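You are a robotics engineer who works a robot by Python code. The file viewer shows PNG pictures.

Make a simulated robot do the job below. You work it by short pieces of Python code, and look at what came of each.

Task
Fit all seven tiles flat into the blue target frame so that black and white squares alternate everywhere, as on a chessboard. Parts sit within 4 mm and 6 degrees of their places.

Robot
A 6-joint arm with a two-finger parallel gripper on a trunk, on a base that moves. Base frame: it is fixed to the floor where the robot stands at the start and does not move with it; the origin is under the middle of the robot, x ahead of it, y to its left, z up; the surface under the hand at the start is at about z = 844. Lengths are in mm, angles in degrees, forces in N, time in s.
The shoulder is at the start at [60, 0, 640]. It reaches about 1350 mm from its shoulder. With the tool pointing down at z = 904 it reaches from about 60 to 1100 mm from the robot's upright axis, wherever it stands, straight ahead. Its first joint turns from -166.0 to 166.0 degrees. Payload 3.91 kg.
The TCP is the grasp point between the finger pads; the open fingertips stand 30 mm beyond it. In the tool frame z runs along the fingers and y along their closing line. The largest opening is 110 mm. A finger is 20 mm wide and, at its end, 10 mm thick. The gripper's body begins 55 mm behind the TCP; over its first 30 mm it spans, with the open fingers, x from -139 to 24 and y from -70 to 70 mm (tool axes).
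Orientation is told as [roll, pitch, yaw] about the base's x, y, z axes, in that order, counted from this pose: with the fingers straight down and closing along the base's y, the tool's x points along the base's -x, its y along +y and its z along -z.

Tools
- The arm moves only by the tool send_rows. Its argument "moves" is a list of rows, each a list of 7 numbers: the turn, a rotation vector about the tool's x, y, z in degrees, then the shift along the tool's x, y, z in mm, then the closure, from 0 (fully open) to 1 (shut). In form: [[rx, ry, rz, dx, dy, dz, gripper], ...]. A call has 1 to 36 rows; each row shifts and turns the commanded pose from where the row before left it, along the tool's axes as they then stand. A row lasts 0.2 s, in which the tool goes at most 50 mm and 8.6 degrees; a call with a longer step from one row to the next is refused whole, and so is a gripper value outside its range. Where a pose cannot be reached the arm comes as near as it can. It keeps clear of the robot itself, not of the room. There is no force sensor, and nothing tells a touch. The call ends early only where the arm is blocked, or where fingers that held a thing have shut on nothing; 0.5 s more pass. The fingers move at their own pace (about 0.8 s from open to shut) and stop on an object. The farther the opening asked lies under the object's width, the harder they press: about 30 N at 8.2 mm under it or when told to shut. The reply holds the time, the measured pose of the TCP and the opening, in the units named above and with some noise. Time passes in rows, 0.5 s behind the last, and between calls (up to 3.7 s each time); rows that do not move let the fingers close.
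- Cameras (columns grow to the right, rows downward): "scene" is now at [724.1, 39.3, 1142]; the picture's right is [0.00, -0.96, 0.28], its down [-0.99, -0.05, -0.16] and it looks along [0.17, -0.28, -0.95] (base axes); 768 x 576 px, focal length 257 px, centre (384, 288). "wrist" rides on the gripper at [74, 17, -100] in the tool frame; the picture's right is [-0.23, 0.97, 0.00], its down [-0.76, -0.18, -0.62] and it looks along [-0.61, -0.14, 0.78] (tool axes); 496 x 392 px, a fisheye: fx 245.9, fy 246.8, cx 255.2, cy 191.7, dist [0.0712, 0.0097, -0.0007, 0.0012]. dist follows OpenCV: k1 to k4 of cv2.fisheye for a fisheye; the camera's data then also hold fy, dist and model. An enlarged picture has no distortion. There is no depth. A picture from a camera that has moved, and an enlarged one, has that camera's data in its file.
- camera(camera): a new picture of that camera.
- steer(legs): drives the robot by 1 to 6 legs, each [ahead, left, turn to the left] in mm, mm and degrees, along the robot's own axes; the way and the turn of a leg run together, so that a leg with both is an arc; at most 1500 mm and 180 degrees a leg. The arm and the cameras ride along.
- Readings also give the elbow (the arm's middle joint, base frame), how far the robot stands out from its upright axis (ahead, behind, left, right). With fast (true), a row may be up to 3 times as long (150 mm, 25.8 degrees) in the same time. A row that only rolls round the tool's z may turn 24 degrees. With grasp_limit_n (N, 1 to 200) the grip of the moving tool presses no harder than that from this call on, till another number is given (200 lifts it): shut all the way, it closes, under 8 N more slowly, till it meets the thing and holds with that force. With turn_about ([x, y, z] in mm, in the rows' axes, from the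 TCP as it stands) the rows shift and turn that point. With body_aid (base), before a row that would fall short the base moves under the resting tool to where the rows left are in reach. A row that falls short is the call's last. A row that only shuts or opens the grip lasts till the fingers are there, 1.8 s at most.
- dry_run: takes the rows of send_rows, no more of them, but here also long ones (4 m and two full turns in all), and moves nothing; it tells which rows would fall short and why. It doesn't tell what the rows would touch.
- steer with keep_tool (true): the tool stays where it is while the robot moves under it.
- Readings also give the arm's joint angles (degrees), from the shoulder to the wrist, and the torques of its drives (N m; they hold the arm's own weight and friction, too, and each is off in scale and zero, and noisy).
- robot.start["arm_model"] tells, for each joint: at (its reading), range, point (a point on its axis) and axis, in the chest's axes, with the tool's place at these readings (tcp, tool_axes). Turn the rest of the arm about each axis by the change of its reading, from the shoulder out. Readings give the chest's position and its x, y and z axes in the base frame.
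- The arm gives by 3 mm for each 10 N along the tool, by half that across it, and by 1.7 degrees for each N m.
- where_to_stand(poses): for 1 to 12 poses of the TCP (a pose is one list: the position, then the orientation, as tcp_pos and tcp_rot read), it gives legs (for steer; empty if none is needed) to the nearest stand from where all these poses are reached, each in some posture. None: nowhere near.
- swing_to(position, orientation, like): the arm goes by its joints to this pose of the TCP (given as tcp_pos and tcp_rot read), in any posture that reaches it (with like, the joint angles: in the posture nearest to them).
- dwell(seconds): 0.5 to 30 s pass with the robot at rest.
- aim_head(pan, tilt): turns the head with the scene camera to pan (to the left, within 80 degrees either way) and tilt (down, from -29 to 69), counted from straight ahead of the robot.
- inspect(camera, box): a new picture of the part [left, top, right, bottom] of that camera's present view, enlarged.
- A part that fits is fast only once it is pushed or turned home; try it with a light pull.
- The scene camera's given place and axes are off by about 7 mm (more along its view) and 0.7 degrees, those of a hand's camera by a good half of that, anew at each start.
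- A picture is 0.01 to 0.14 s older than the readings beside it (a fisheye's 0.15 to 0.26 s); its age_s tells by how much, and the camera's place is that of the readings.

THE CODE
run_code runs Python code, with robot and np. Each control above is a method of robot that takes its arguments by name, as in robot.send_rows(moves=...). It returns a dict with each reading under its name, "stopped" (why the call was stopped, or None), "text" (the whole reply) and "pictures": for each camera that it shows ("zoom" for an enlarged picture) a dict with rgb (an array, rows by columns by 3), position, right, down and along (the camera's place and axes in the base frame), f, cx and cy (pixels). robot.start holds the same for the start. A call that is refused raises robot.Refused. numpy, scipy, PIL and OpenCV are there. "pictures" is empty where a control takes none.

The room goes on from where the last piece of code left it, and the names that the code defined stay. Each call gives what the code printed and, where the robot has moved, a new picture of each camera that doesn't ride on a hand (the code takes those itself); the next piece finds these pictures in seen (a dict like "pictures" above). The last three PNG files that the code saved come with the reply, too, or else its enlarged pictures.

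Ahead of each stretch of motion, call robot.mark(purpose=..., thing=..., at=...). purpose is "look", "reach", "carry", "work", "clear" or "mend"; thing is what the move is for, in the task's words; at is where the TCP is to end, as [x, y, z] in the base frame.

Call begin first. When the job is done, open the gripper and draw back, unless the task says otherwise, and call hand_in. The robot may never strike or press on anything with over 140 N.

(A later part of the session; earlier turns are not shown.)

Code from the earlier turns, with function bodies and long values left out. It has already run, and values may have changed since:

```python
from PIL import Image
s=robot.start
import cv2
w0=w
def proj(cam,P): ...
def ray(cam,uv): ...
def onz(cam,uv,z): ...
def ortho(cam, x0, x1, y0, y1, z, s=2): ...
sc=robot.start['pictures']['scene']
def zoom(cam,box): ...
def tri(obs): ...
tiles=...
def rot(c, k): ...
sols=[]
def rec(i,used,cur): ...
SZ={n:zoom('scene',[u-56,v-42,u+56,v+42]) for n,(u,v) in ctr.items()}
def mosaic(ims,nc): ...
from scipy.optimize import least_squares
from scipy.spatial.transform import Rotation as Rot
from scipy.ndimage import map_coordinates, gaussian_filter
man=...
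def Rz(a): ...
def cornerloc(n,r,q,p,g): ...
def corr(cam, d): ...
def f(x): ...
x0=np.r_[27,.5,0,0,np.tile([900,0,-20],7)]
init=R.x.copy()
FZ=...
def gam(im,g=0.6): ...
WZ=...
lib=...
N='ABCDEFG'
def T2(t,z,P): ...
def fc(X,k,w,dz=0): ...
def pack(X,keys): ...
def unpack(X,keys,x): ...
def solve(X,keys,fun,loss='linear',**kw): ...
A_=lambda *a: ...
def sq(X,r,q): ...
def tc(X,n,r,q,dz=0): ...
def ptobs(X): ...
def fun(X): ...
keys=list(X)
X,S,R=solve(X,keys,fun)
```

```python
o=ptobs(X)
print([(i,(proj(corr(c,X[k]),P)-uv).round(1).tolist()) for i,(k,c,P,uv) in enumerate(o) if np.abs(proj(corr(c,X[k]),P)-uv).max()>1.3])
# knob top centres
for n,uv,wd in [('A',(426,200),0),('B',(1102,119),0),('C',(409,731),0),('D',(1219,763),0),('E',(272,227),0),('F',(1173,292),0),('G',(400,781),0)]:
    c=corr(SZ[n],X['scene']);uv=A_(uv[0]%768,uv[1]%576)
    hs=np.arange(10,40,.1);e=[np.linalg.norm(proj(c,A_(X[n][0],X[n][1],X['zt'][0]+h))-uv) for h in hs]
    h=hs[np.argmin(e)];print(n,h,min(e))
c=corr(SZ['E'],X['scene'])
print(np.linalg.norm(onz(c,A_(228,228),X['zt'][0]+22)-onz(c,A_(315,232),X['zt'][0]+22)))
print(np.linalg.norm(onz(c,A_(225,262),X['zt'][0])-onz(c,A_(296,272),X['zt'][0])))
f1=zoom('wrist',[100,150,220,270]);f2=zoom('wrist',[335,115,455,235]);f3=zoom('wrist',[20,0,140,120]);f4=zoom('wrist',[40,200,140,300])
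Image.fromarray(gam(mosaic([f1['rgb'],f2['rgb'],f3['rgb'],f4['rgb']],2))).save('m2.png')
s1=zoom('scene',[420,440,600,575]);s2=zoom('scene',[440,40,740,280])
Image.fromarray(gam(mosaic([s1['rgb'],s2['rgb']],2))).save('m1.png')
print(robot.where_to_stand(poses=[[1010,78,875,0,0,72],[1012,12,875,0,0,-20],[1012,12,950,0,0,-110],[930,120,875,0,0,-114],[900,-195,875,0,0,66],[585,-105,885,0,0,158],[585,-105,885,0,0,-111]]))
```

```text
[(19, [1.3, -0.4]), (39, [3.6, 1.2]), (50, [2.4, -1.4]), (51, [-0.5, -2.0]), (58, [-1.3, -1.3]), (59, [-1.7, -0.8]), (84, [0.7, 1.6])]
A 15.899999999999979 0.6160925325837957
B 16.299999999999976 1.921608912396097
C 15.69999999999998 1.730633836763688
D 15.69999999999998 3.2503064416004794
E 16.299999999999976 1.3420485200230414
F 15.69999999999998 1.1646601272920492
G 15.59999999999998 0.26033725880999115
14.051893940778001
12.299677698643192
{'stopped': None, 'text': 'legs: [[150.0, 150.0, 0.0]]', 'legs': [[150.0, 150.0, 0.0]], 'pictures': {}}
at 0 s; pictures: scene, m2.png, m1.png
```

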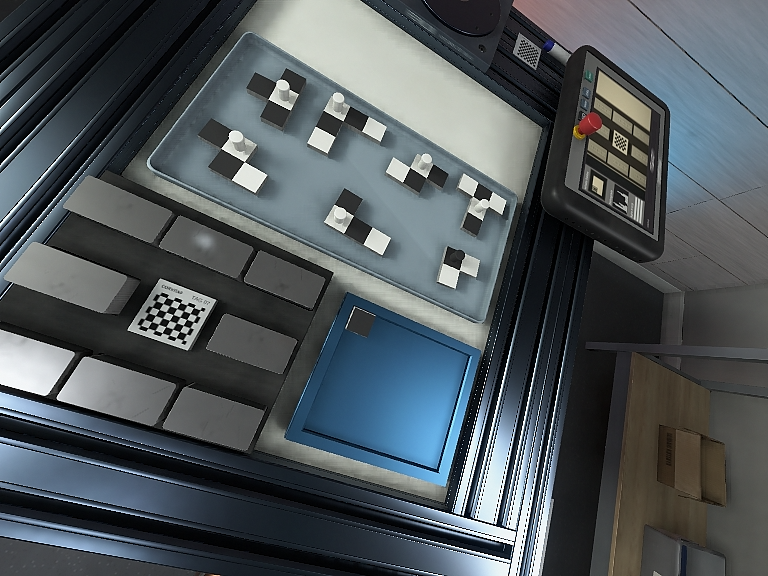

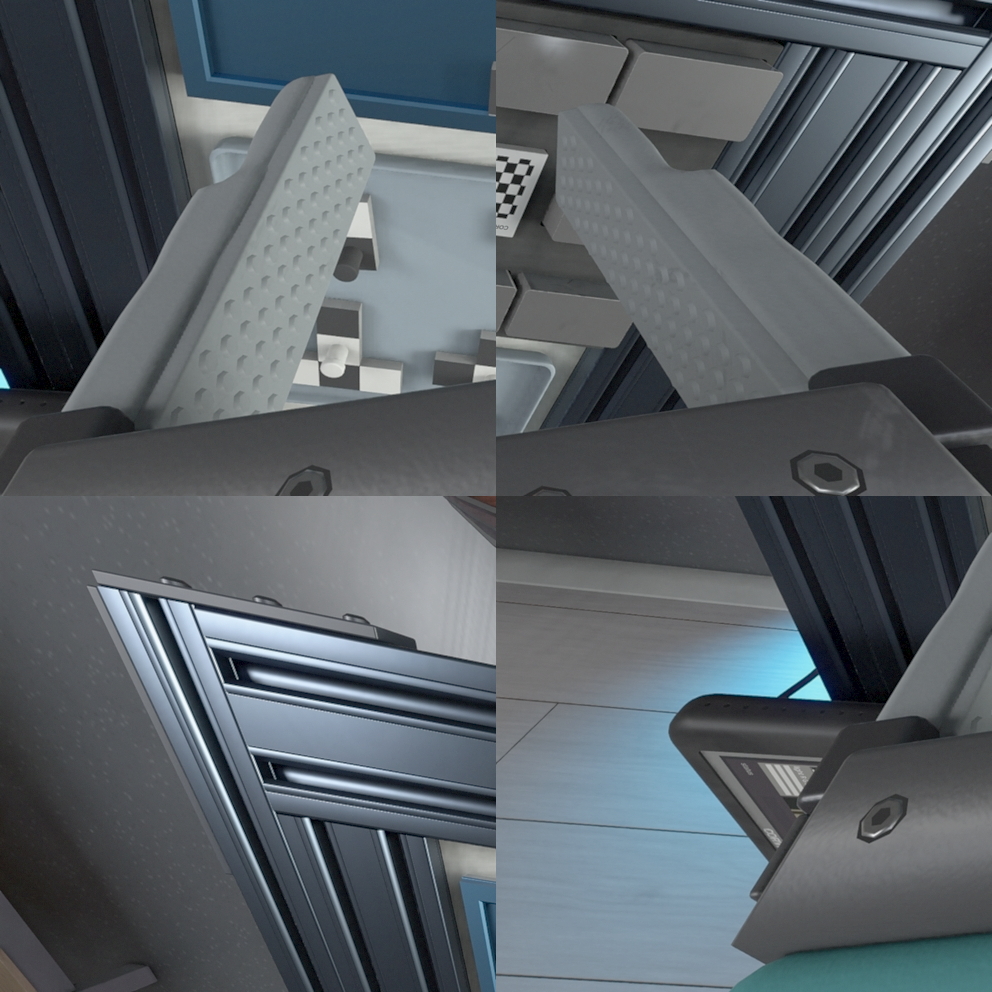

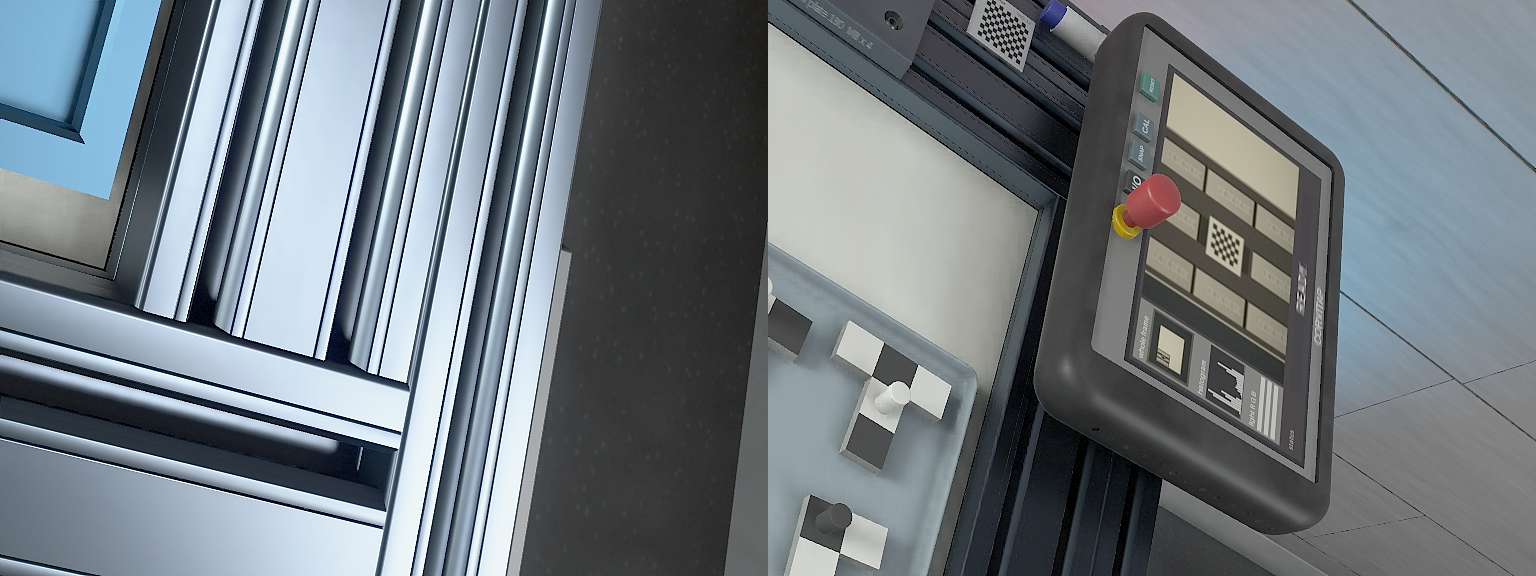

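```python
cs=lambda c:corr(c,X['scene']);cw=lambda c:corr(c,X['wrist'])
print('alu',tri([(cs(s1),(408,384)),(cw(f3),(275,815-496))]))
print('screen corner',tri([(cs(s2),(1304-768,468)),(cw(f4),(699-496,750-496))]))
print('screen corner',tri([(cs(s2),(1320-768,520)),(cw(f4),(675-496,722-496))]))
for z in (860,900,940): print(z,onz(cs(s2),A_([1040-768,400],[1162-768,190],[1125-768,222],[1100-768,50]),z).round())
R0=np.diag([-1.,1,-1])
def Rtool(rpy): return Rot.from_euler('xyz',rpy,degrees=True).as_matrix()@R0
def rows_from(p0,R_,poses):
    rows=[]
    for p,Rn,g in poses:
        rows.append([*Rot.from_matrix(R_.T@Rn).as_rotvec(degrees=True),*(R_.T@(np.array(p)-p0)),g]);p0=np.array(p,float);R_=Rn
    return [[float(v) for v in r] for r in rows]
p0=A_(*s['tcp_pos']);Rs=Rtool(s['tcp_rot'])
for P in [[1010,78,875,0,0,72],[1010,78,930,0,0,72],[1012,12,875,0,0,-20],[1012,12,930,0,0,-110],[1012,12,950,0,0,-110],[930,120,875,0,0,-114],[900,-195,875,0,0,66],[585,-105,885,0,0,158],[585,-105,885,0,0,-111],[585,-105,885,0,0,68]]:
    d=robot.dry_run(moves=rows_from(p0,Rs,[(P[:3],Rtool(P[3:]),0.7)]))
    print(P,d['text'],robot.where_to_stand(poses=[P])['legs'])
```

```text
alu (array([ 491.4, -210.6,  852.8]), array([0.5, 0.5]))
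screen corner (array([ 884. , -513.2,  878. ]), array([0.9, 0.9]))
screen corner (array([ 837.8, -480.7,  893.6]), array([1.9, 1.9]))
860 [[ 911. -298.  860.]
 [1101. -441.  860.]
 [1063. -397.  860.]
 [1211. -396.  860.]]
900 [[ 885. -250.  900.]
 [1048. -372.  900.]
 [1015. -334.  900.]
 [1141. -334.  900.]]
940 [[ 858. -202.  940.]
 [ 994. -304.  940.]
 [ 967. -272.  940.]
 [1072. -271.  940.]]
[1010, 78, 875, 0, 0, 72] every row is in reach [[150.0, 75.0, 0.0]]
[1010, 78, 930, 0, 0, 72] every row is in reach [[150.0, 75.0, 0.0]]
[1012, 12, 875, 0, 0, -20] every row is in reach [[150.0, 75.0, 0.0]]
[1012, 12, 930, 0, 0, -110] every row is in reach [[150.0, 75.0, 0.0]]
[1012, 12, 950, 0, 0, -110] every row is in reach [[150.0, 75.0, 0.0]]
[930, 120, 875, 0, 0, -114] every row is in reach [[75.0, 0.0, 0.0]]
[900, -195, 875, 0, 0, 66] every row is in reach [[75.0, 0.0, 0.0]]
[585, -105, 885, 0, 0, 158] every row is in reach []
[585, -105, 885, 0, 0, -111] every row is in reach []
[585, -105, 885, 0, 0, 68] every row is in reach []
at 0 s; pictures: scene
```

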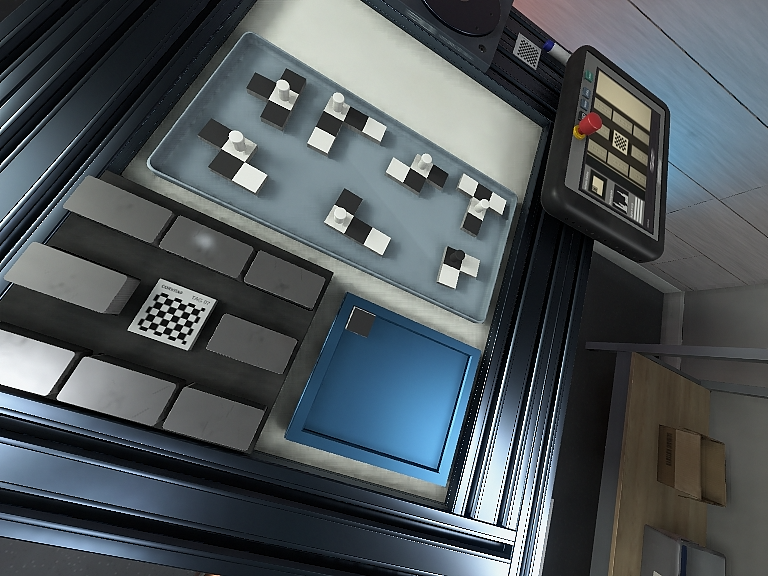

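```python
def tile_samples(n,m=7):
    cs_,col=tiles[n] if n!='S' else ([(0,0)],'B');out=[]
    for c in cs_:
        white=((c[0]+c[1])%2==0)==(col=='W')
        for d in [(1,0),(-1,0),(0,1),(0,-1)]:
            nb=(c[0]+d[0],c[1]+d[1]);inner=nb in cs_
            if inner and not white: continue
            nrm=A_(-d[0],-d[1],0);tg=A_(-nrm[1],nrm[0],0)
            for t in np.linspace(-.39,.39,m):
                out.append(np.r_[A_(-c[0],-c[1],0)+.5*nrm+t*tg, (0 if inner else -1)*nrm, nrm, -1 if white else 1, 0])
    return np.array(out)   # a(3) b(3) normal(3) polarity kind
def frame_samples():
    out=[]
    for kind in (1,2,3):
        for nrm,h,l in [((1,0,0),2.5,3),((-1,0,0),2.5,3),((0,1,0),3,2.5),((0,-1,0),3,2.5)]:
            nrm=A_(*nrm);tg=A_(-nrm[1],nrm[0],0)
            for t in np.linspace(-l+.1,l-.1,int(l*10)):
                out.append(np.r_[h*nrm+t*tg,nrm,nrm,0,kind])
    return np.array(out)
SAM={n:tile_samples(n) for n in N+'S'};SAM['fr']=frame_samples()
def objpose(X,o):
    if o=='fr': return Rz(X['fr'][2]),A_(X['fr'][0],X['fr'][1],X['zf'][0])
    if o=='S': return Rz(X['fr'][2]),T2(X['fr'],X['zs'][0],[2*X['p'][0],2.5*X['p'][0],0])
    t=X[o]
    if len(t)==6: return Rot.from_rotvec(np.radians([t[4],t[5],0])).as_matrix()@Rz(t[2]),A_(t[0],t[1],t[3])
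    return Rz(t[2]),A_(t[0],t[1],X['zt'][0] if len(o)==1 else X['zp'][0])
def wpts(X,o,sm):
    k=sm[:,10].astype(int)
    w=A_(X['g'][0],X['wo'][0],X['wc'][0],X['wi'][0])[k]
    L=sm[:,:3]*X['p'][0]+sm[:,3:6]*w[:,None];L[:,2]-=(k==3)*X['hc'][0]
    Rm,t=objpose(X,o);return L@Rm.T+t
def shotcam(X,sh,c):
    c=corr(c,X[sh['kind']])
    d=X.get('n%d'%sh['id'])
    if d is not None:
        Rm=Rot.from_rotvec(np.radians(d[:3])).as_matrix()
        c['position']=sh['pos']+Rm@(c['position']-sh['pos'])+d[3:]
        for k in ('right','down','along'): c[k]=Rm@c[k]
    return c
def raybox(P,C,lo,hi):
    d=C-P;d=np.where(np.abs(d)<1e-9,1e-9,d);t1=(lo-P)/d;t2=(hi-P)/d
    return np.maximum(np.minimum(t1,t2).max(1),0)<np.minimum(np.maximum(t1,t2).min(1),1)
def visible(X,sh,C,P,o):
    v=np.ones(len(P),bool);p=X['p'][0];sc_=p/26.6
    for q in sh['objs']:
        if q=='fr': continue
        Rm,t=objpose(X,q);Pl=(P-t)@Rm;Cl=(C-t)@Rm
        if q!='S':
            for h in np.linspace(0,16.5*sc_,10):
                tt=(h-Pl[:,2])/(Cl[2]-Pl[:,2]);Q=Pl+(Cl-Pl)*tt[:,None]
                v&=~((np.hypot(Q[:,0],Q[:,1])<9*sc_)&(tt>-1e-3))
        if q!=o:
            for c in (tiles[q[0]][0] if q!='S' else [(0,0)]):
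                m=A_(-c[0]*p,-c[1]*p,0);e=p/2+.6
                v&=~(raybox(Pl,Cl,m+[-e,-e,-X['th'][0]],m+[e,e,0])&(Pl[:,2]<-1.2))
    Rt=sh['R'];Pl=(P-sh['pos'])@Rt;Cl=(C-sh['pos'])@Rt;h=sh['open']/2
    for sg in (1,-1):
        for z0,z1,tk in [(-60,32,13),(-60,8,21)]:
            ys=sorted([sg*(h-2),sg*(h+tk)]);v&=~raybox(Pl,Cl,A_(-12.5,ys[0],z0),A_(12.5,ys[1],z1))
    v&=~raybox(Pl,Cl,A_(-141,-72,-90),A_(27,72,-52))
    if sh['kind']=='scene': v&=~raybox(Pl,Cl,A_(-50,-50,-240),A_(95,50,-85))
    return v
def grey(c):
    if 'gr' not in c: c['gr']=gaussian_filter(c['rgb'].astype(np.float32).mean(2),.8)
    return c['gr']
def predict(X,sh,c0,o):
    c=shotcam(X,sh,c0);sm=SAM[o if o in('fr','S') else o[0]];P=wpts(X,o,sm);Rm,_=objpose(X,o)
    nw=sm[:,6:9]@Rm.T;tw=np.cross([0,0,1],nw)
    uv=proj(c,P);tg=proj(c,P+tw*.5)-uv;tg/=np.linalg.norm(tg,axis=1)[:,None]
    nn=np.stack([-tg[:,1],tg[:,0]],1);sc_=((proj(c,P+nw*.5)-uv)*nn).sum(1)*2;nn*=np.sign(sc_)[:,None]
    H,W=c0['rgb'].shape[:2]
    ok=visible(X,sh,c['position'],P,o)&(uv[:,0]>10)&(uv[:,0]<W-10)&(uv[:,1]>10)&(uv[:,1]<H-10)&((P-c['position'])@c['along']>20)
    if o=='fr':
        vd=c['position']-P;sl=(vd*nw).sum(1)/vd[:,2]
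        ok&=~((sm[:,10]==1)&(sl>-.15))&~((sm[:,10]==3)&(sl>.3))&~((sm[:,10]==2)&(sl>.45)&(sl<1.2))
    return sm[ok],uv[ok],tg[ok],nn[ok],np.abs(sc_[ok])
def profiles(c0,uv,tg,nn,w):
    ss=np.arange(-w,w+.01,.25);tt=np.arange(-4,4.1,1.)
    Q=uv[:,None,None,:]+ss[None,:,None,None]*nn[:,None,None,:]+tt[None,None,:,None]*tg[:,None,None,:]-.5
    I=map_coordinates(grey(c0),[Q[...,1],Q[...,0]],order=1,mode='nearest').mean(2)
    return ss,gaussian_filter(np.gradient(I,.25,axis=1),[0,1.5])
def detect(X,sh,w=4,objs=None):
    out=[]
    for i,c0 in enumerate(sh['imgs']):
        for o in (objs or sh['objs']):
            sm,uv,tg,nn,sc_=predict(X,sh,c0,o)
            if len(sm)<3: continue
            ss,G=profiles(c0,uv,tg,nn,w)
            G=np.where(sm[:,9:10]==0,np.abs(G),G*sm[:,9:10])
            pk=np.zeros_like(G,bool);pk[:,1:-1]=(G[:,1:-1]>=G[:,:-2])&(G[:,1:-1]>G[:,2:])
            j=np.argmax(np.where(pk&(G>1.5),np.sqrt(np.abs(G))*np.exp(-(ss/w)**2),0),1);ar=np.arange(len(j));ok=j>0;j=np.clip(j,1,len(ss)-2)
            a,b,c=G[ar,j-1],G[ar,j],G[ar,j+1];sft=ss[j]+.25*np.clip(.5*(a-c)/(a-2*b+c-1e-9),-1,1)
            if ok.sum()>2: out.append((i,o,sm[ok],(uv+nn*sft[:,None])[ok],nn[ok]))
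    sh['det']=out;return out
def shres(X,sh,objs=None):
    r=[];cams={}
    for i,o,sm,uv,nn in sh['det']:
        if objs and o not in objs: continue
        if i not in cams: cams[i]=shotcam(X,sh,sh['imgs'][i])
        r.append(((proj(cams[i],wpts(X,o,sm))-uv)*nn).sum(1))
    return np.concatenate(r) if r else np.zeros(0)
def rob(r,k=.6): return np.sign(r)*k*np.sqrt(np.log1p((r/k)**2))
NS=A_(.06,.06,.06,.25,.25,.25)
def priors(X):
    r=[X['scene']/A_(.5,.5,.5,4,4,7),X['wrist']/A_(.3,.3,.3,2.5,2.5,4),(X['hc']-1.5)/.5,(X['zp']-X['zs'])/.5]
    return r+[X[k]/NS for k in X if k[0]=='n']
def overlay(X,sh,name,nc=3,idx=None):
    ims=[]
    for i,c0 in enumerate(sh['imgs']):
        if idx is not None and i not in idx: continue
        im=gam(c0['rgb'],.7).copy()
        for o in sh['objs']:
            for u in predict(X,sh,c0,o)[1]: cv2.circle(im,(int(u[0]*8-4),int(u[1]*8-4)),12,(255,0,0),-1,cv2.LINE_AA,3)
        for j,o,sm,uv,nn in sh.get('det',[]):
            if j==i:
                for u in uv: cv2.circle(im,(int(u[0]*8-4),int(u[1]*8-4)),7,(0,255,0),-1,cv2.LINE_AA,3)
        ims.append(im)
    Image.fromarray(mosaic(ims,min(nc,len(ims)))).save(name)
X['zp']=X['zs'].copy()
shots=[]
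def mkshot(kind,imgs,rd,objs):
    sh=dict(kind=kind,imgs=imgs,pos=A_(*rd['tcp_pos']),rot=A_(*rd['tcp_rot']),R=Rtool(rd['tcp_rot']),open=rd['opening'],objs=list(objs),id=len(shots))
    shots.append(sh)
    if kind=='wrist': X['n%d'%sh['id']]=np.zeros(6)
    return sh
ALL=list(N)+['fr','S']
sh0=mkshot('scene',list(SZ.values())+list(FZ.values()),s,ALL)
sh1=mkshot('wrist',list(WZ.values())+[f1],s,ALL)
GK=['p','g','zt','zf','zs','zp','fr','wo','wc','wi','hc','scene','wrist']+list(N)
def bundle(shs,extra=(),ws=(4,2.5),more=None):
    global X,S
    keys=GK+['n%d'%h['id'] for h in shs if h['kind']=='wrist']+list(extra)
    for w in ws:
        for h in shs: detect(X,h,w)
        X,S,R=solve(X,keys,lambda Y:np.concatenate([rob(shres(Y,h))/.8 for h in shs]+priors(Y)+([more(Y)] if more else [])),max_nfev=12)
    for k in keys: print(k,X[k].round(2),S[k].round(2))
    for h in shs: r=shres(X,h);print(h['id'],len(r),'med',np.median(np.abs(r)).round(2),'out',(np.abs(r)>1).mean().round(2))
import time;t=time.time();bundle([sh0,sh1]);print(time.time()-t)
overlay(X,sh0,'m1.png',2,[6,7,8,10]);overlay(X,sh1,'m2.png',3,range(6))
```

```text
p [26.58] [0.68]
g [0.32] [0.01]
zt [847.25] [8.76]
zf [853.3] [8.62]
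zs [855.16] [8.57]
zp [855.16] [8.59]
fr [659.92 -61.45 -21.59] [3.02 3.98 0.26]
wo [12.76] [0.33]
wc [1.96] [0.06]
wi [0.41] [0.03]
hc [1.57] [0.08]
scene [-0.19  0.32 -0.07 -1.48 -0.21  1.04] [0.08 0.04 0.24 2.28 3.83 3.55]
wrist [-0.24 -0.11 -0.08 -0.5   0.31 -0.45] [0.07 0.17 0.2  2.15 2.38 3.77]
A [1004.32   78.36  -17.59] [10.64  2.91  0.26]
B [1006.79   14.57  -19.59] [10.7   3.22  0.26]
C [927.5  120.13 -24.58] [8.76 2.99 0.26]
D [ 949.13 -102.94  -24.65] [9.31 5.16 0.26]
E [856.58   7.99 -25.59] [7.05 2.96 0.26]
F [ 898.31 -189.76  -23.6 ] [8.12 7.08 0.26]
G [ 821.12 -146.17  -17.63] [6.28 5.99 0.27]
n1 [-0.01 -0.01 -0.    0.   -0.01  0.  ] [0.06 0.06 0.06 0.25 0.25 0.25]
0 983 med 0.13 out 0.0
1 360 med 0.11 out 0.01
2.235602617263794
at 0 s; pictures: m1.png, m2.png
```

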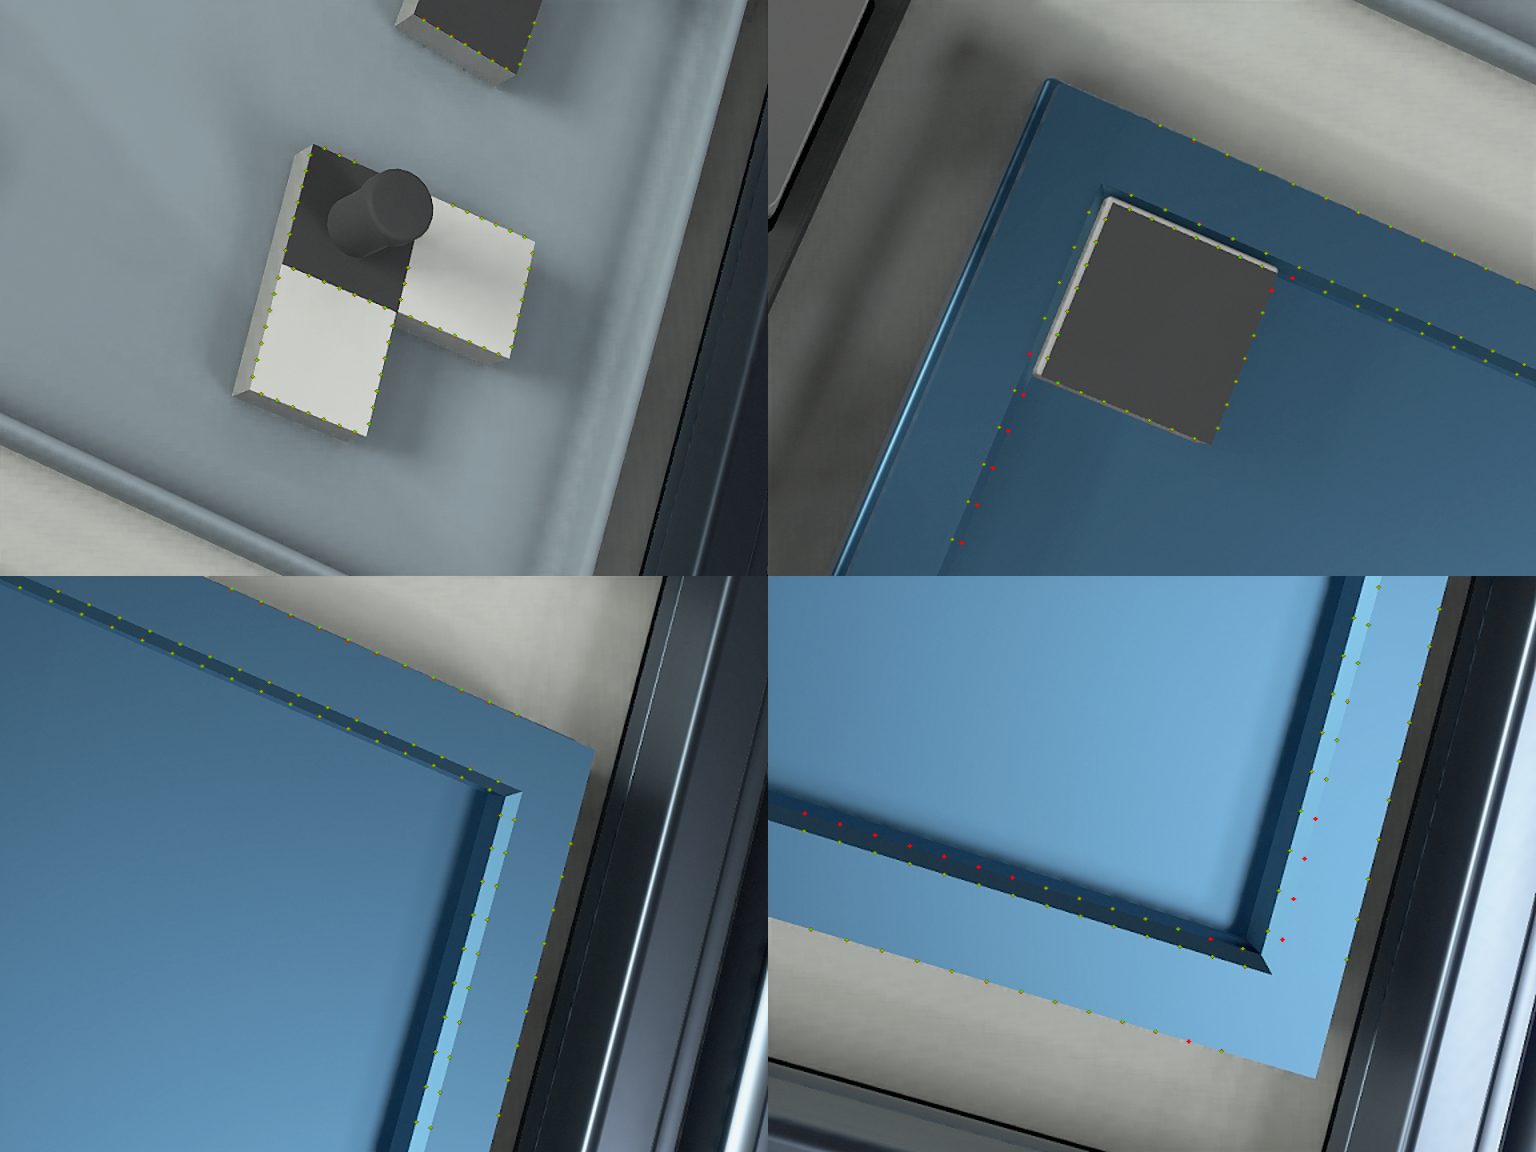

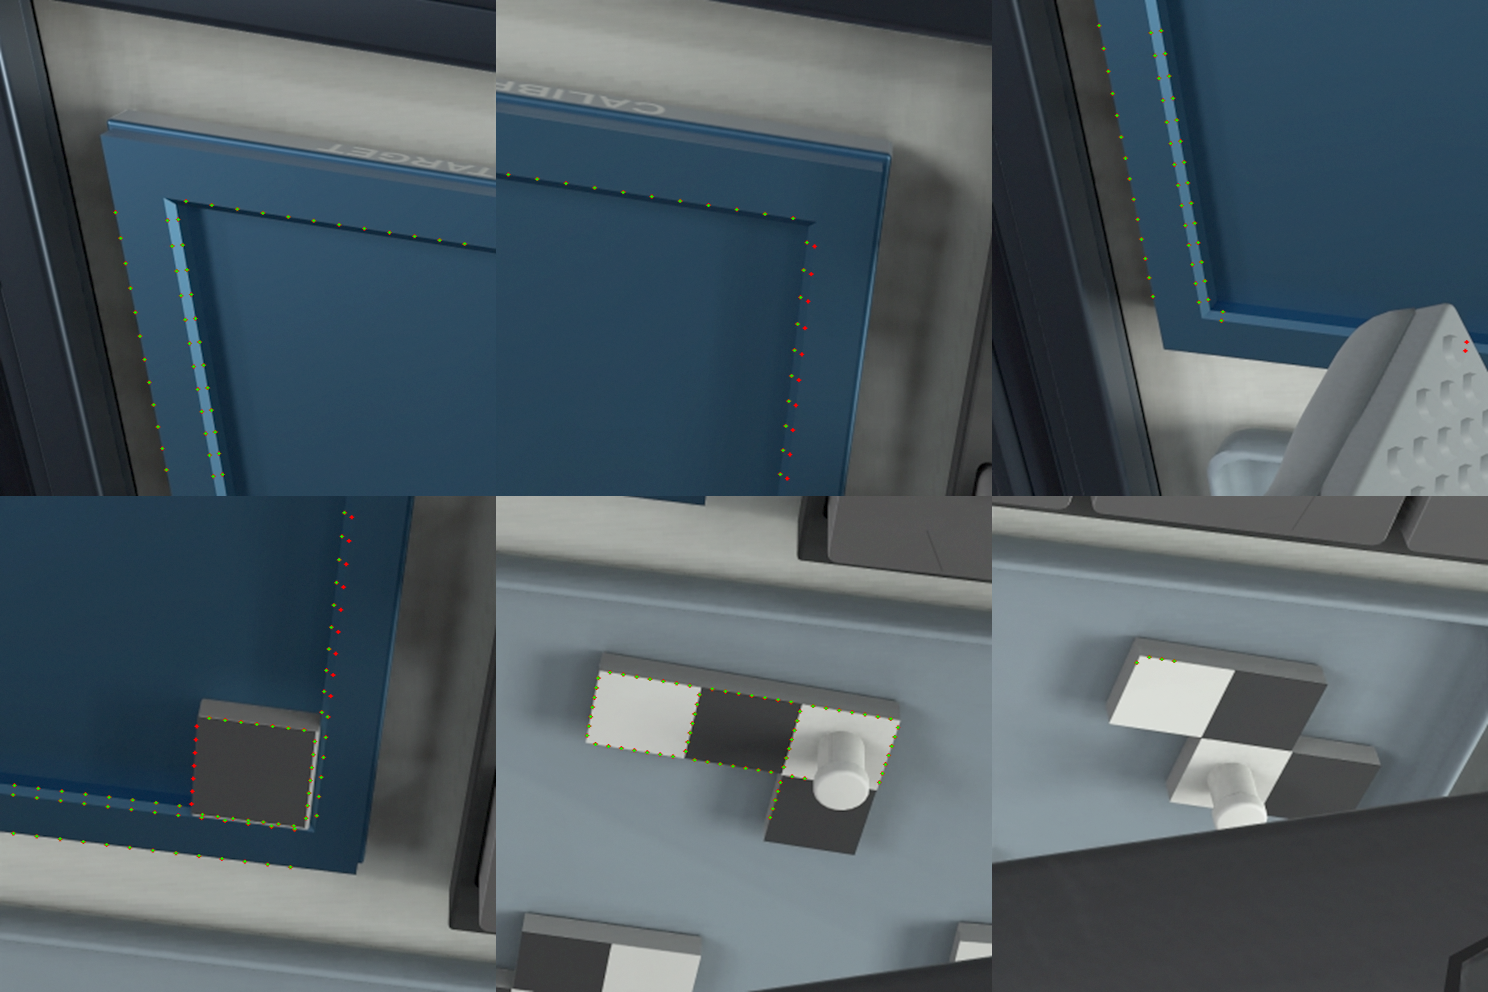

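```python
def toolcam(c,sh):
    c=corr(c,X['wrist']);Rt=sh['R']
    c['position']=(c['position']-sh['pos'])@Rt
    for k in ('right','down','along'): c[k]=c[k]@Rt
    return c
def onplane(c,uv,ax,val):
    d=ray(c,A_(*uv));return c['position']+d*(val-c['position'][ax])/d[ax]
wt=toolcam(w0,sh1);print(wt['position'],(w0['position']-sh1['pos'])@sh1['R'])
for uv in [(128,260),(280,241),(435,214)]: print(onplane(wt,uv,2,-55))
ft=[]
for sg in (-1,1):
    u,v=proj(wt,A_(0,sg*56,20));ft.append(zoom('wrist',[u-28,v-28,u+28,v+28]))
ims=[]
for sg,c in zip((-1,1),ft):
    ct=toolcam(c,sh1)
    xs,zs=np.meshgrid(np.arange(-20,20,.08)+.04,np.arange(0,40,.08)+.04)
    uv=proj(ct,np.stack([xs,np.full_like(xs,sg*54.95),zs],-1)).astype(np.float32)-.5
    im=gam(cv2.remap(c['rgb'],uv[...,0],uv[...,1],cv2.INTER_CUBIC),.8)[:496,:496].copy()
    cv2.rectangle(im,(125,-5),(375,375),(255,0,0),1)
    ims+=[gam(c['rgb'],.8),im]
Image.fromarray(mosaic(ims,2)).save('m1.png')
```

```text
[ 74.65222701  16.71459442 -99.14607799] [ 74.50258078  17.19823177 -98.6002854 ]
[ 21.34946118 -39.18861457 -55.        ]
[ 21.64010341  11.57354787 -55.        ]
[ 20.35097104  58.17197883 -55.        ]
at 0 s; pictures: m1.png
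```

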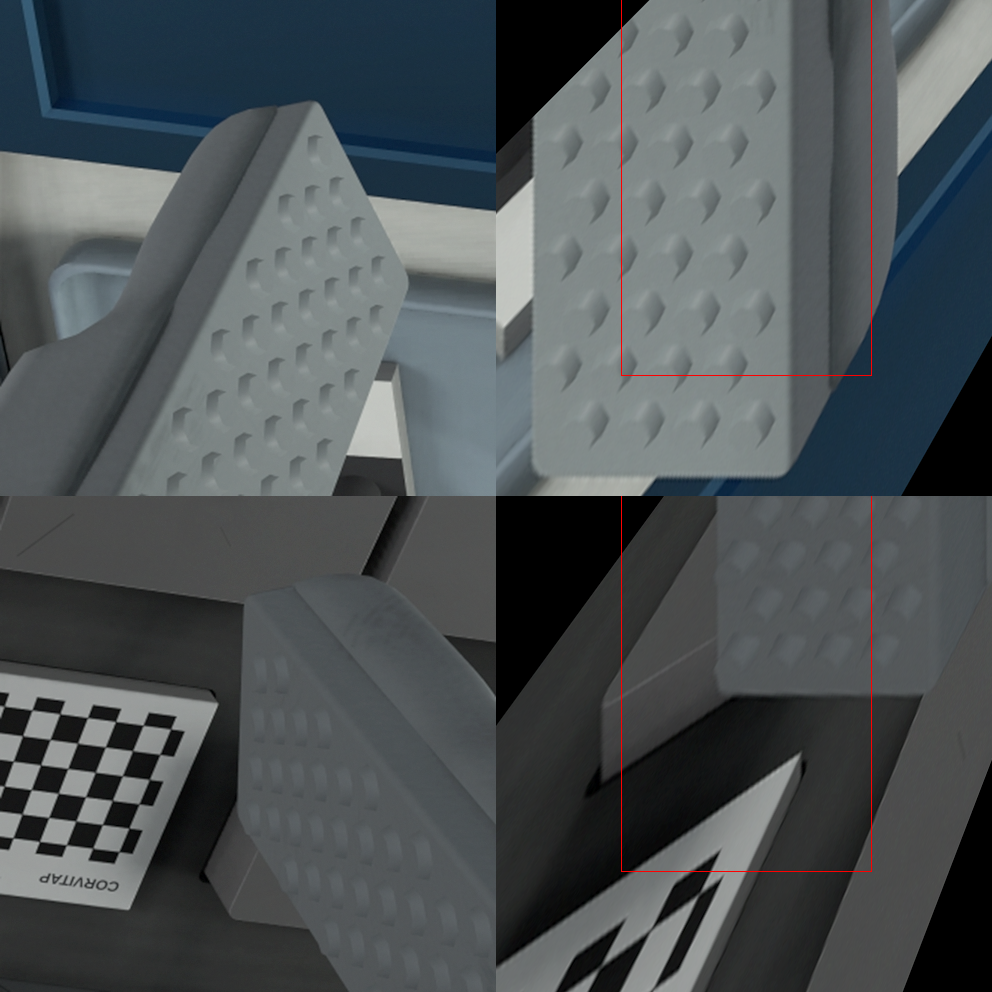

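```python
cmd={'p':A_(*s['tcp_pos']),'R':Rtool(s['tcp_rot']),'yaw':-0.1,'g':0.0}
log=[];last=s
def send(poses,**kw):
    global last
    rows=rows_from(cmd['p'],cmd['R'],poses)
    r=robot.send_rows(moves=rows,**kw);last=r
    cmd['p'],cmd['R'],cmd['g']=np.array(poses[-1][0],float),poses[-1][1],poses[-1][2]
    c=robot.camera(camera='wrist')['pictures']['wrist']
    log.append(dict(p=cmd['p'].copy(),R=cmd['R'].copy(),r={k:v for k,v in r.items() if k!='pictures'},cam=c))
    print('n',len(rows),'cmd',cmd['p'].round(2),'| t',r['t'],r['tcp_pos'],r['tcp_rot'],'open',r['opening'],'stop',r['stopped'],'\n  j',r['joint angles'],r['joint torques'])
    return r
def timepath(P,yaw,vp=42,va=8.2,ramp=2.5):
    d=np.maximum(np.linalg.norm(np.diff(P,axis=0),axis=1)/vp,np.abs(np.diff(yaw))/va)+1e-9
    L=np.r_[0,np.cumsum(d)];T=L[-1]+ramp if L[-1]>ramp else 2*np.sqrt(L[-1]*ramp)
    n=max(1,int(np.ceil(T)));tt=np.linspace(0,T,1000);v=np.minimum(1,np.minimum(tt,T-tt)/ramp);q=np.cumsum(v);q*=L[-1]/q[-1]
    li=np.interp(np.arange(1,n+1)/n*T,tt,q);return np.interp(li,L,np.linspace(0,1,len(L)))
def go(p,yaw,g=None,up=0,down=0,tilt=(0,0),hold=1,gwin=(0,1),vp=42,**kw):
    p=A_(*p);u=np.linspace(0,1,400);p0=cmd['p'];g0=cmd['g'];g=g0 if g is None else g
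    def path(u):
        from math import comb
        B=np.stack([comb(5,i)*u**i*(1-u)**(5-i) for i in range(6)],1)
        w=A_(0,0 if up else .2,0 if up else .45,1 if down else .55,1 if down else .8,1) if (up or down) else np.linspace(0,1,6)
        a=p0+[0,0,up];b=p+[0,0,down];C=a+(b-a)*w[:,None];C[0]=p0;C[5]=p
        C[1,2]-=up*.3;C[4,2]-=down*.3
        return B@C,B@w
    P,w=path(u);ui=timepath(P,w*(yaw-cmd['yaw']),vp);P,w=path(ui)
    t0=Rot.from_matrix(cmd['R']@(Rz(cmd['yaw'])@R0).T).as_rotvec();t1=np.radians([tilt[0],tilt[1],0]);n=len(P)
    poses=[(P[i],Rot.from_rotvec(t0+(t1-t0)*w[i]).as_matrix()@Rz(cmd['yaw']+(yaw-cmd['yaw'])*w[i])@R0,g0+(g-g0)*float(np.clip(((i+1)/n-gwin[0])/(gwin[1]-gwin[0]),0,1))) for i in range(n)]
    r=send(poses+[poses[-1]]*hold,**kw);cmd['yaw']=yaw;cmd['tilt']=A_(*tilt);return r
def wshot(pts,objs,half=40):
    c=corr(log[-1]['cam'],X['wrist']);imgs=[]
    for P in pts:
        u,v=proj(c,A_(*P));u=np.clip(u,half,496-half);v=np.clip(v,half,392-half)
        imgs.append(zoom('wrist',[u-half,v-half,u+half,v+half]))
    return mkshot('wrist',imgs,last,objs)
GO=1-26/110
robot.mark(purpose='reach',thing='small three-square L tile',at=[821,-146,880])
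go([821,-146,945],-17.6,GO,down=40,gwin=(0,.7))
c=log[-1]['cam'];print((c['position']-last['tcp_pos'])@Rtool(last['tcp_rot']),(c['position']-cmd['p'])@cmd['R'],list(last['pictures']),last['text'])
Image.fromarray(c['rgb']).resize((992,784),Image.LANCZOS).save('w0.png')
```

```text
n 12 cmd [ 821. -146.  945.] | t 3.4 [820.7, -143.7, 946.0] [-0.1, -0.1, -17.5] open 25.9 stop None 
  j [10.7, 17.4, 0.0, 81.2, 0.0, 81.1, 6.8] [-0.08, -42.23, -0.45, -22.04, -0.08, -0.1, 0.07]
[  74.51228194   16.22363999 -100.95867147] [  75.69824206   18.37106825 -101.8       ] [] t: 3.4
tcp_pos: [820.7, -143.7, 946.0]
tcp_rot: [-0.1, -0.1, -17.5]
opening: 25.9
joint angles: [10.7, 17.4, 0.0, 81.2, 0.0, 81.1, 6.8]
joint torques: [-0.08, -42.23, -0.45, -22.04, -0.08, -0.1, 0.07]
elbow: [274.7, -41.2, 1191.4]
joints allow a turn about the tool's z of: [160.0, -180.0]
robot x, y, heading: [-0.9, 2.0, 0.0]
stands out: [957.0, 305.0, 305.0, 305.0]
chest position: [62.3, -0.5, 638.8]
chest axes: [[1.0, 0.0, -0.0043], [0.0, 1.0, 0.0006], [0.0043, -0.0006, 1.0]]
head pan, tilt: [-16.5, -9.7]
at 3 s; pictures: scene, w0.png
```

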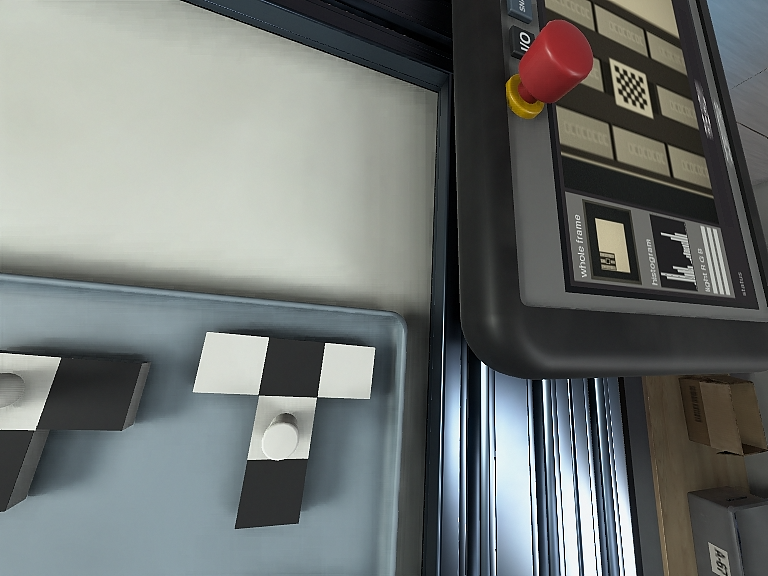

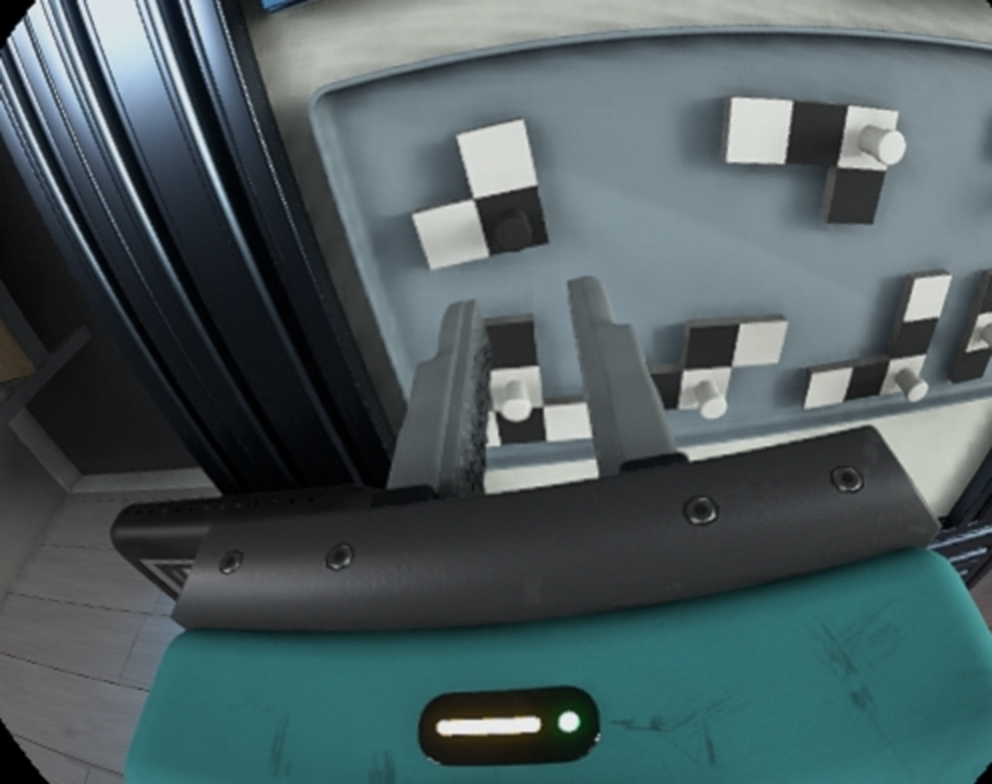

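```python
def cM(c): return np.stack([c['right'],c['down'],c['along']],1)
sc1=robot.camera(camera='scene')['pictures']['scene'];w1=log[-1]['cam']
for a,b in((sc,w0),(sc1,w1)):
    print((a['position']-b['position'])@cM(b),Rot.from_matrix(cM(b).T@cM(a)).as_rotvec(degrees=True))
for b,r in((w0,s),(w1,last)): print(Rot.from_matrix(Rtool(r['tcp_rot']).T@cM(b)).as_rotvec(degrees=True))
def cen(o):
    Rm,t=objpose(X,o);c=np.array(tiles[o[0]][0]);m=(c.max(0)+c.min(0))/2
    return t+Rm@A_(-m[0],-m[1],0)*X['p'][0]
sh2=wshot([cen(n) for n in 'GEDFB']+[cmd['p']+[0,0,-25]],ALL,48)
c=corr(sc1,X['scene']);imgs=[]
for n in 'FD':
    u,v=proj(c,cen(n));u=np.clip(u,150,618);imgs.append(zoom('scene',[u-150,v-112,u+150,v+113]))
sh3=mkshot('scene',imgs,last,ALL)
overlay(X,sh2,'m1.png');overlay(X,sh3,'m2.png')
```

```text
[  4.00606 124.70646 173.04111] [-13.78689386 -37.30261657 156.53437729]
[  3.78012 123.57204 174.44147] [-13.66701859 -37.5867065  156.41540084]
[-27.46224614 -34.29743512  98.62982026]
[-27.49237775 -34.4993073   98.74933918]
at 3 s; pictures: m1.png, m2.png
```

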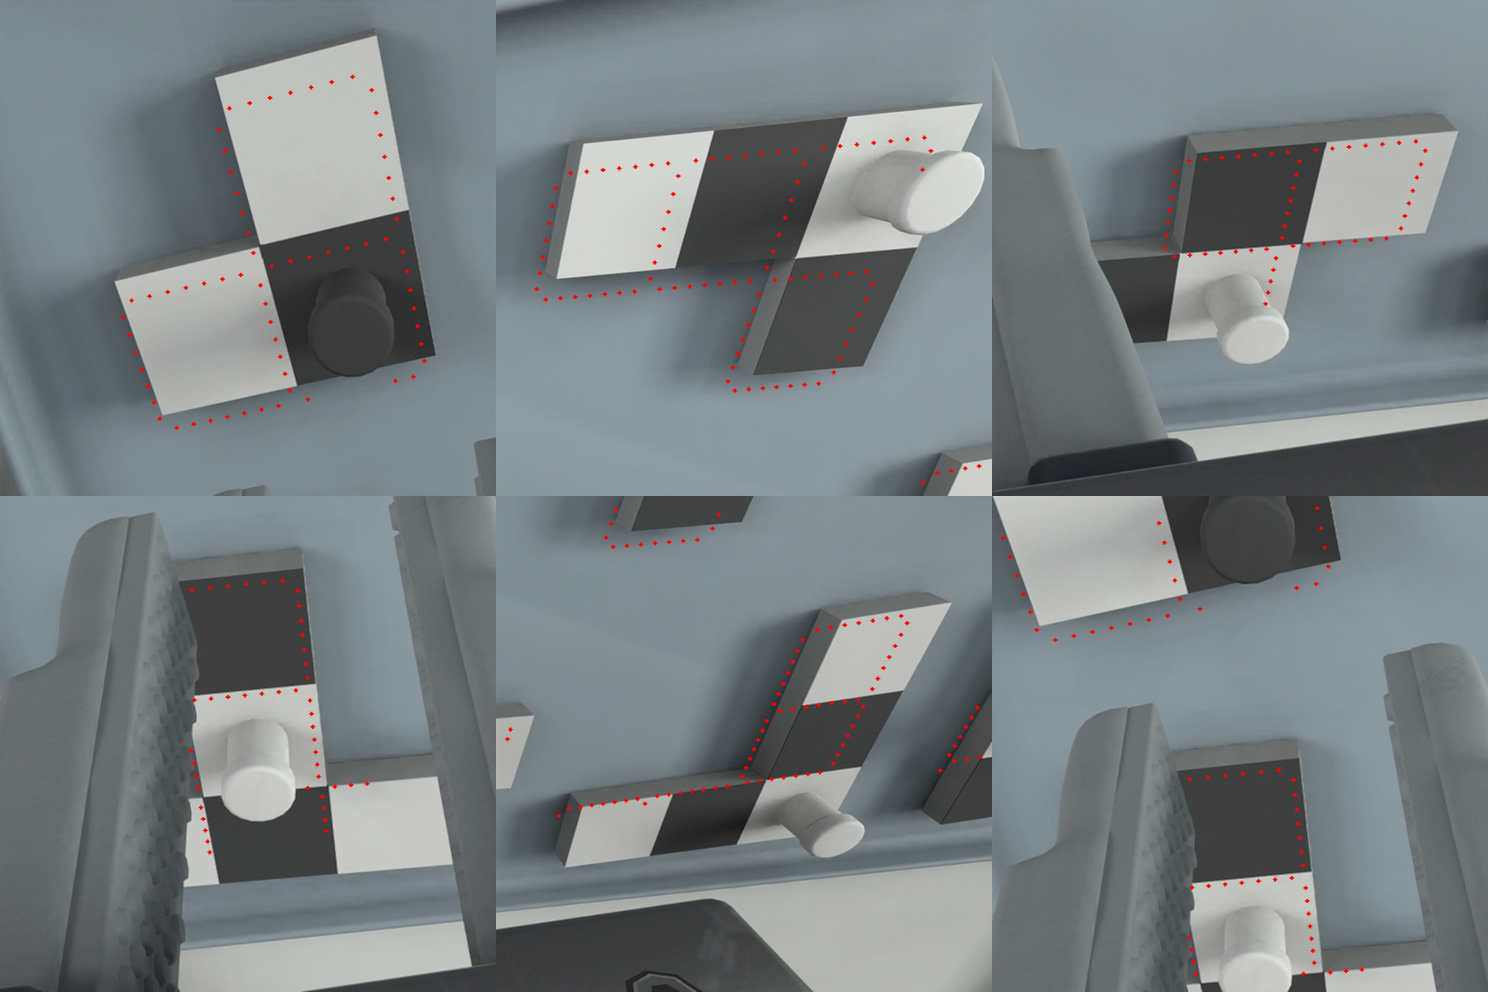

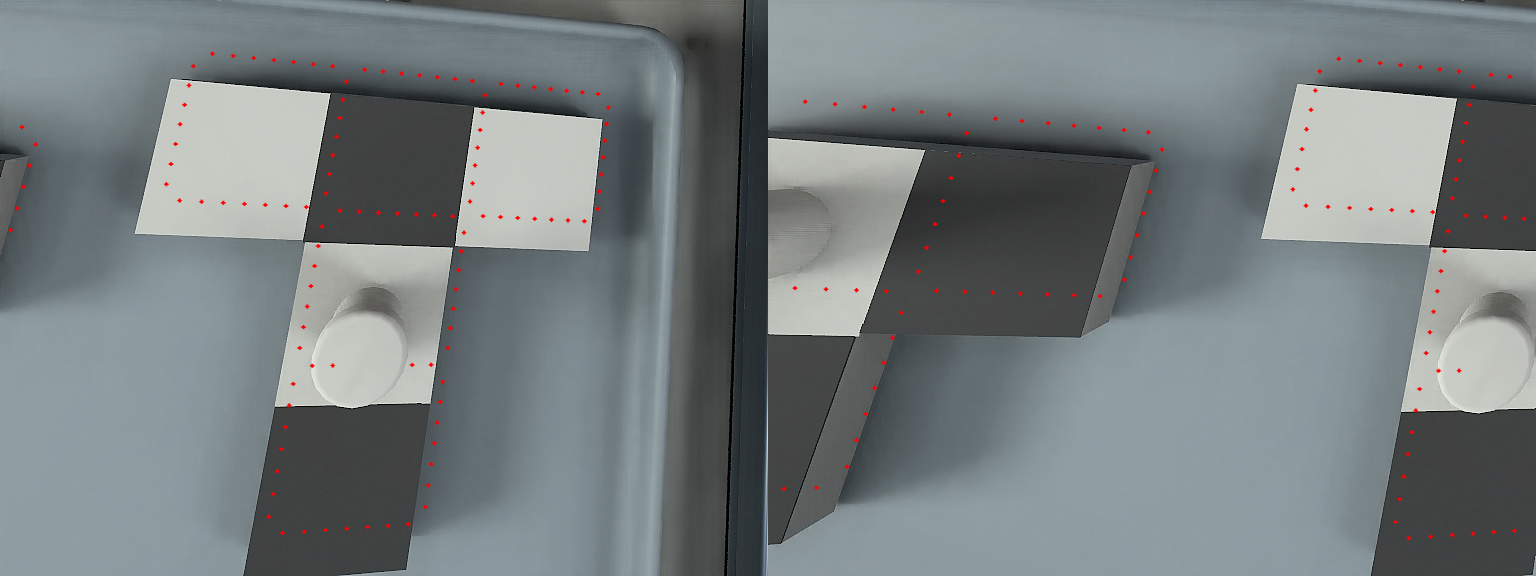

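```python
print((sc['position']-s['tcp_pos'])@Rtool(s['tcp_rot']),(sc1['position']-last['tcp_pos'])@Rtool(last['tcp_rot']))
for b,r in((sc,s),(sc1,last)): print(Rot.from_matrix(Rtool(r['tcp_rot']).T@cM(b)).as_rotvec(degrees=True))
X['n0']=np.zeros(6);X['n3']=np.zeros(6);NS=A_(.1,.1,.1,.7,.7,.7)
mp=[(sh2,0,'G',1.5,.5,215,78),(sh2,0,'G',1.5,-.5,376,36),(sh2,0,'G',-.5,1.5,162,414),(sh2,0,'G',-.5,-.5,435,354),(sh2,1,'E',.5,2.5,584-496,143),(sh2,1,'E',.5,-.5,982-496,104),(sh2,2,'D',1.5,-1.5,1458-992,131),(sh2,4,'B',2.5,-.5,951-496,602-496),
(sh3,0,'F',-1.5,-1.5,171,79),(sh3,0,'F',-1.5,1.5,602,119),(sh3,0,'F',1.5,.5,406,569),(sh3,1,'D',.5,1.5,1081-768,337)]
keys=GK+['n0','n1','n2','n3']
X,S,R=solve(X,keys,lambda Y:np.concatenate([rob(shres(Y,h))/.8 for h in (sh0,sh1)]+priors(Y)+[proj(shotcam(Y,h,h['imgs'][i]),tc(Y,n,a,b))-[u,v] for h,i,n,a,b,u,v in mp]))
print(R.fun[-24:].round(1))
bundle(shots)
overlay(X,sh2,'m1.png')
ft2=[]
for sg in (-1,1):
    u,v=proj(wt,A_(5,sg*15+4,22));ft2.append(zoom('wrist',[u-22,v-22,u+22,v+22]))
Image.fromarray(gam(mosaic([c['rgb'] for c in ft+ft2],2),.8)).resize((1488,1488),Image.LANCZOS).save('m2.png')
```

```text
[-126.472562    -24.75003708  -40.57766288] [-126.40077092  -26.61358445  -41.6330666 ]
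[ 20.5077613    5.22712598 -90.57555378]
[ 20.41919178   5.30510019 -90.47860246]
[-0.2 -0.4  0.3 -0.5  0.5  0.1  0.6  1.  -1.   0.9  0.4 -0.4 -0.8 -0.9
  0.1  0.3  0.  -0.5 -0.1  0.2 -0.  -0.1  0.1  0.5]
p [25.98] [0.02]
g [0.32] [0.01]
zt [855.66] [3.04]
zf [861.66] [3.04]
zs [863.43] [3.04]
zp [863.43] [3.08]
fr [656.97 -60.47 -21.58] [1.66 1.5  0.13]
wo [12.46] [0.04]
wc [1.9] [0.03]
wi [0.4] [0.03]
hc [1.53] [0.07]
scene [-0.19  0.32 -0.08  0.21  4.3  -1.14] [0.04 0.02 0.12 1.58 1.69 3.18]
wrist [-0.12 -0.11 -0.11 -2.41  0.69  0.74] [0.07 0.1  0.12 1.1  2.03 3.04]
A [993.47  76.18 -17.58] [2.02 2.23 0.13]
B [995.91  13.85 -19.58] [1.9  2.23 0.13]
C [918.4  116.99 -24.57] [2.08 2.08 0.14]
D [ 939.63 -100.99  -24.58] [1.66 2.09 0.13]
E [849.14   7.4  -25.58] [1.84 1.92 0.13]
F [ 889.98 -185.91  -23.55] [1.47 1.96 0.13]
G [ 814.51 -143.27  -17.61] [1.53 1.81 0.14]
n1 [-0.04 -0.12 -0.02 -0.14 -0.16  1.18] [0.07 0.07 0.07 0.5  0.5  0.5 ]
n2 [ 0.06  0.1   0.02  0.14 -0.08 -1.16] [0.07 0.07 0.07 0.5  0.5  0.5 ]
0 984 med 0.14 out 0.01
1 344 med 0.1 out 0.0
2 384 med 0.14 out 0.0
3 179 med 0.14 out 0.01
at 3 s; pictures: m1.png, m2.png
```

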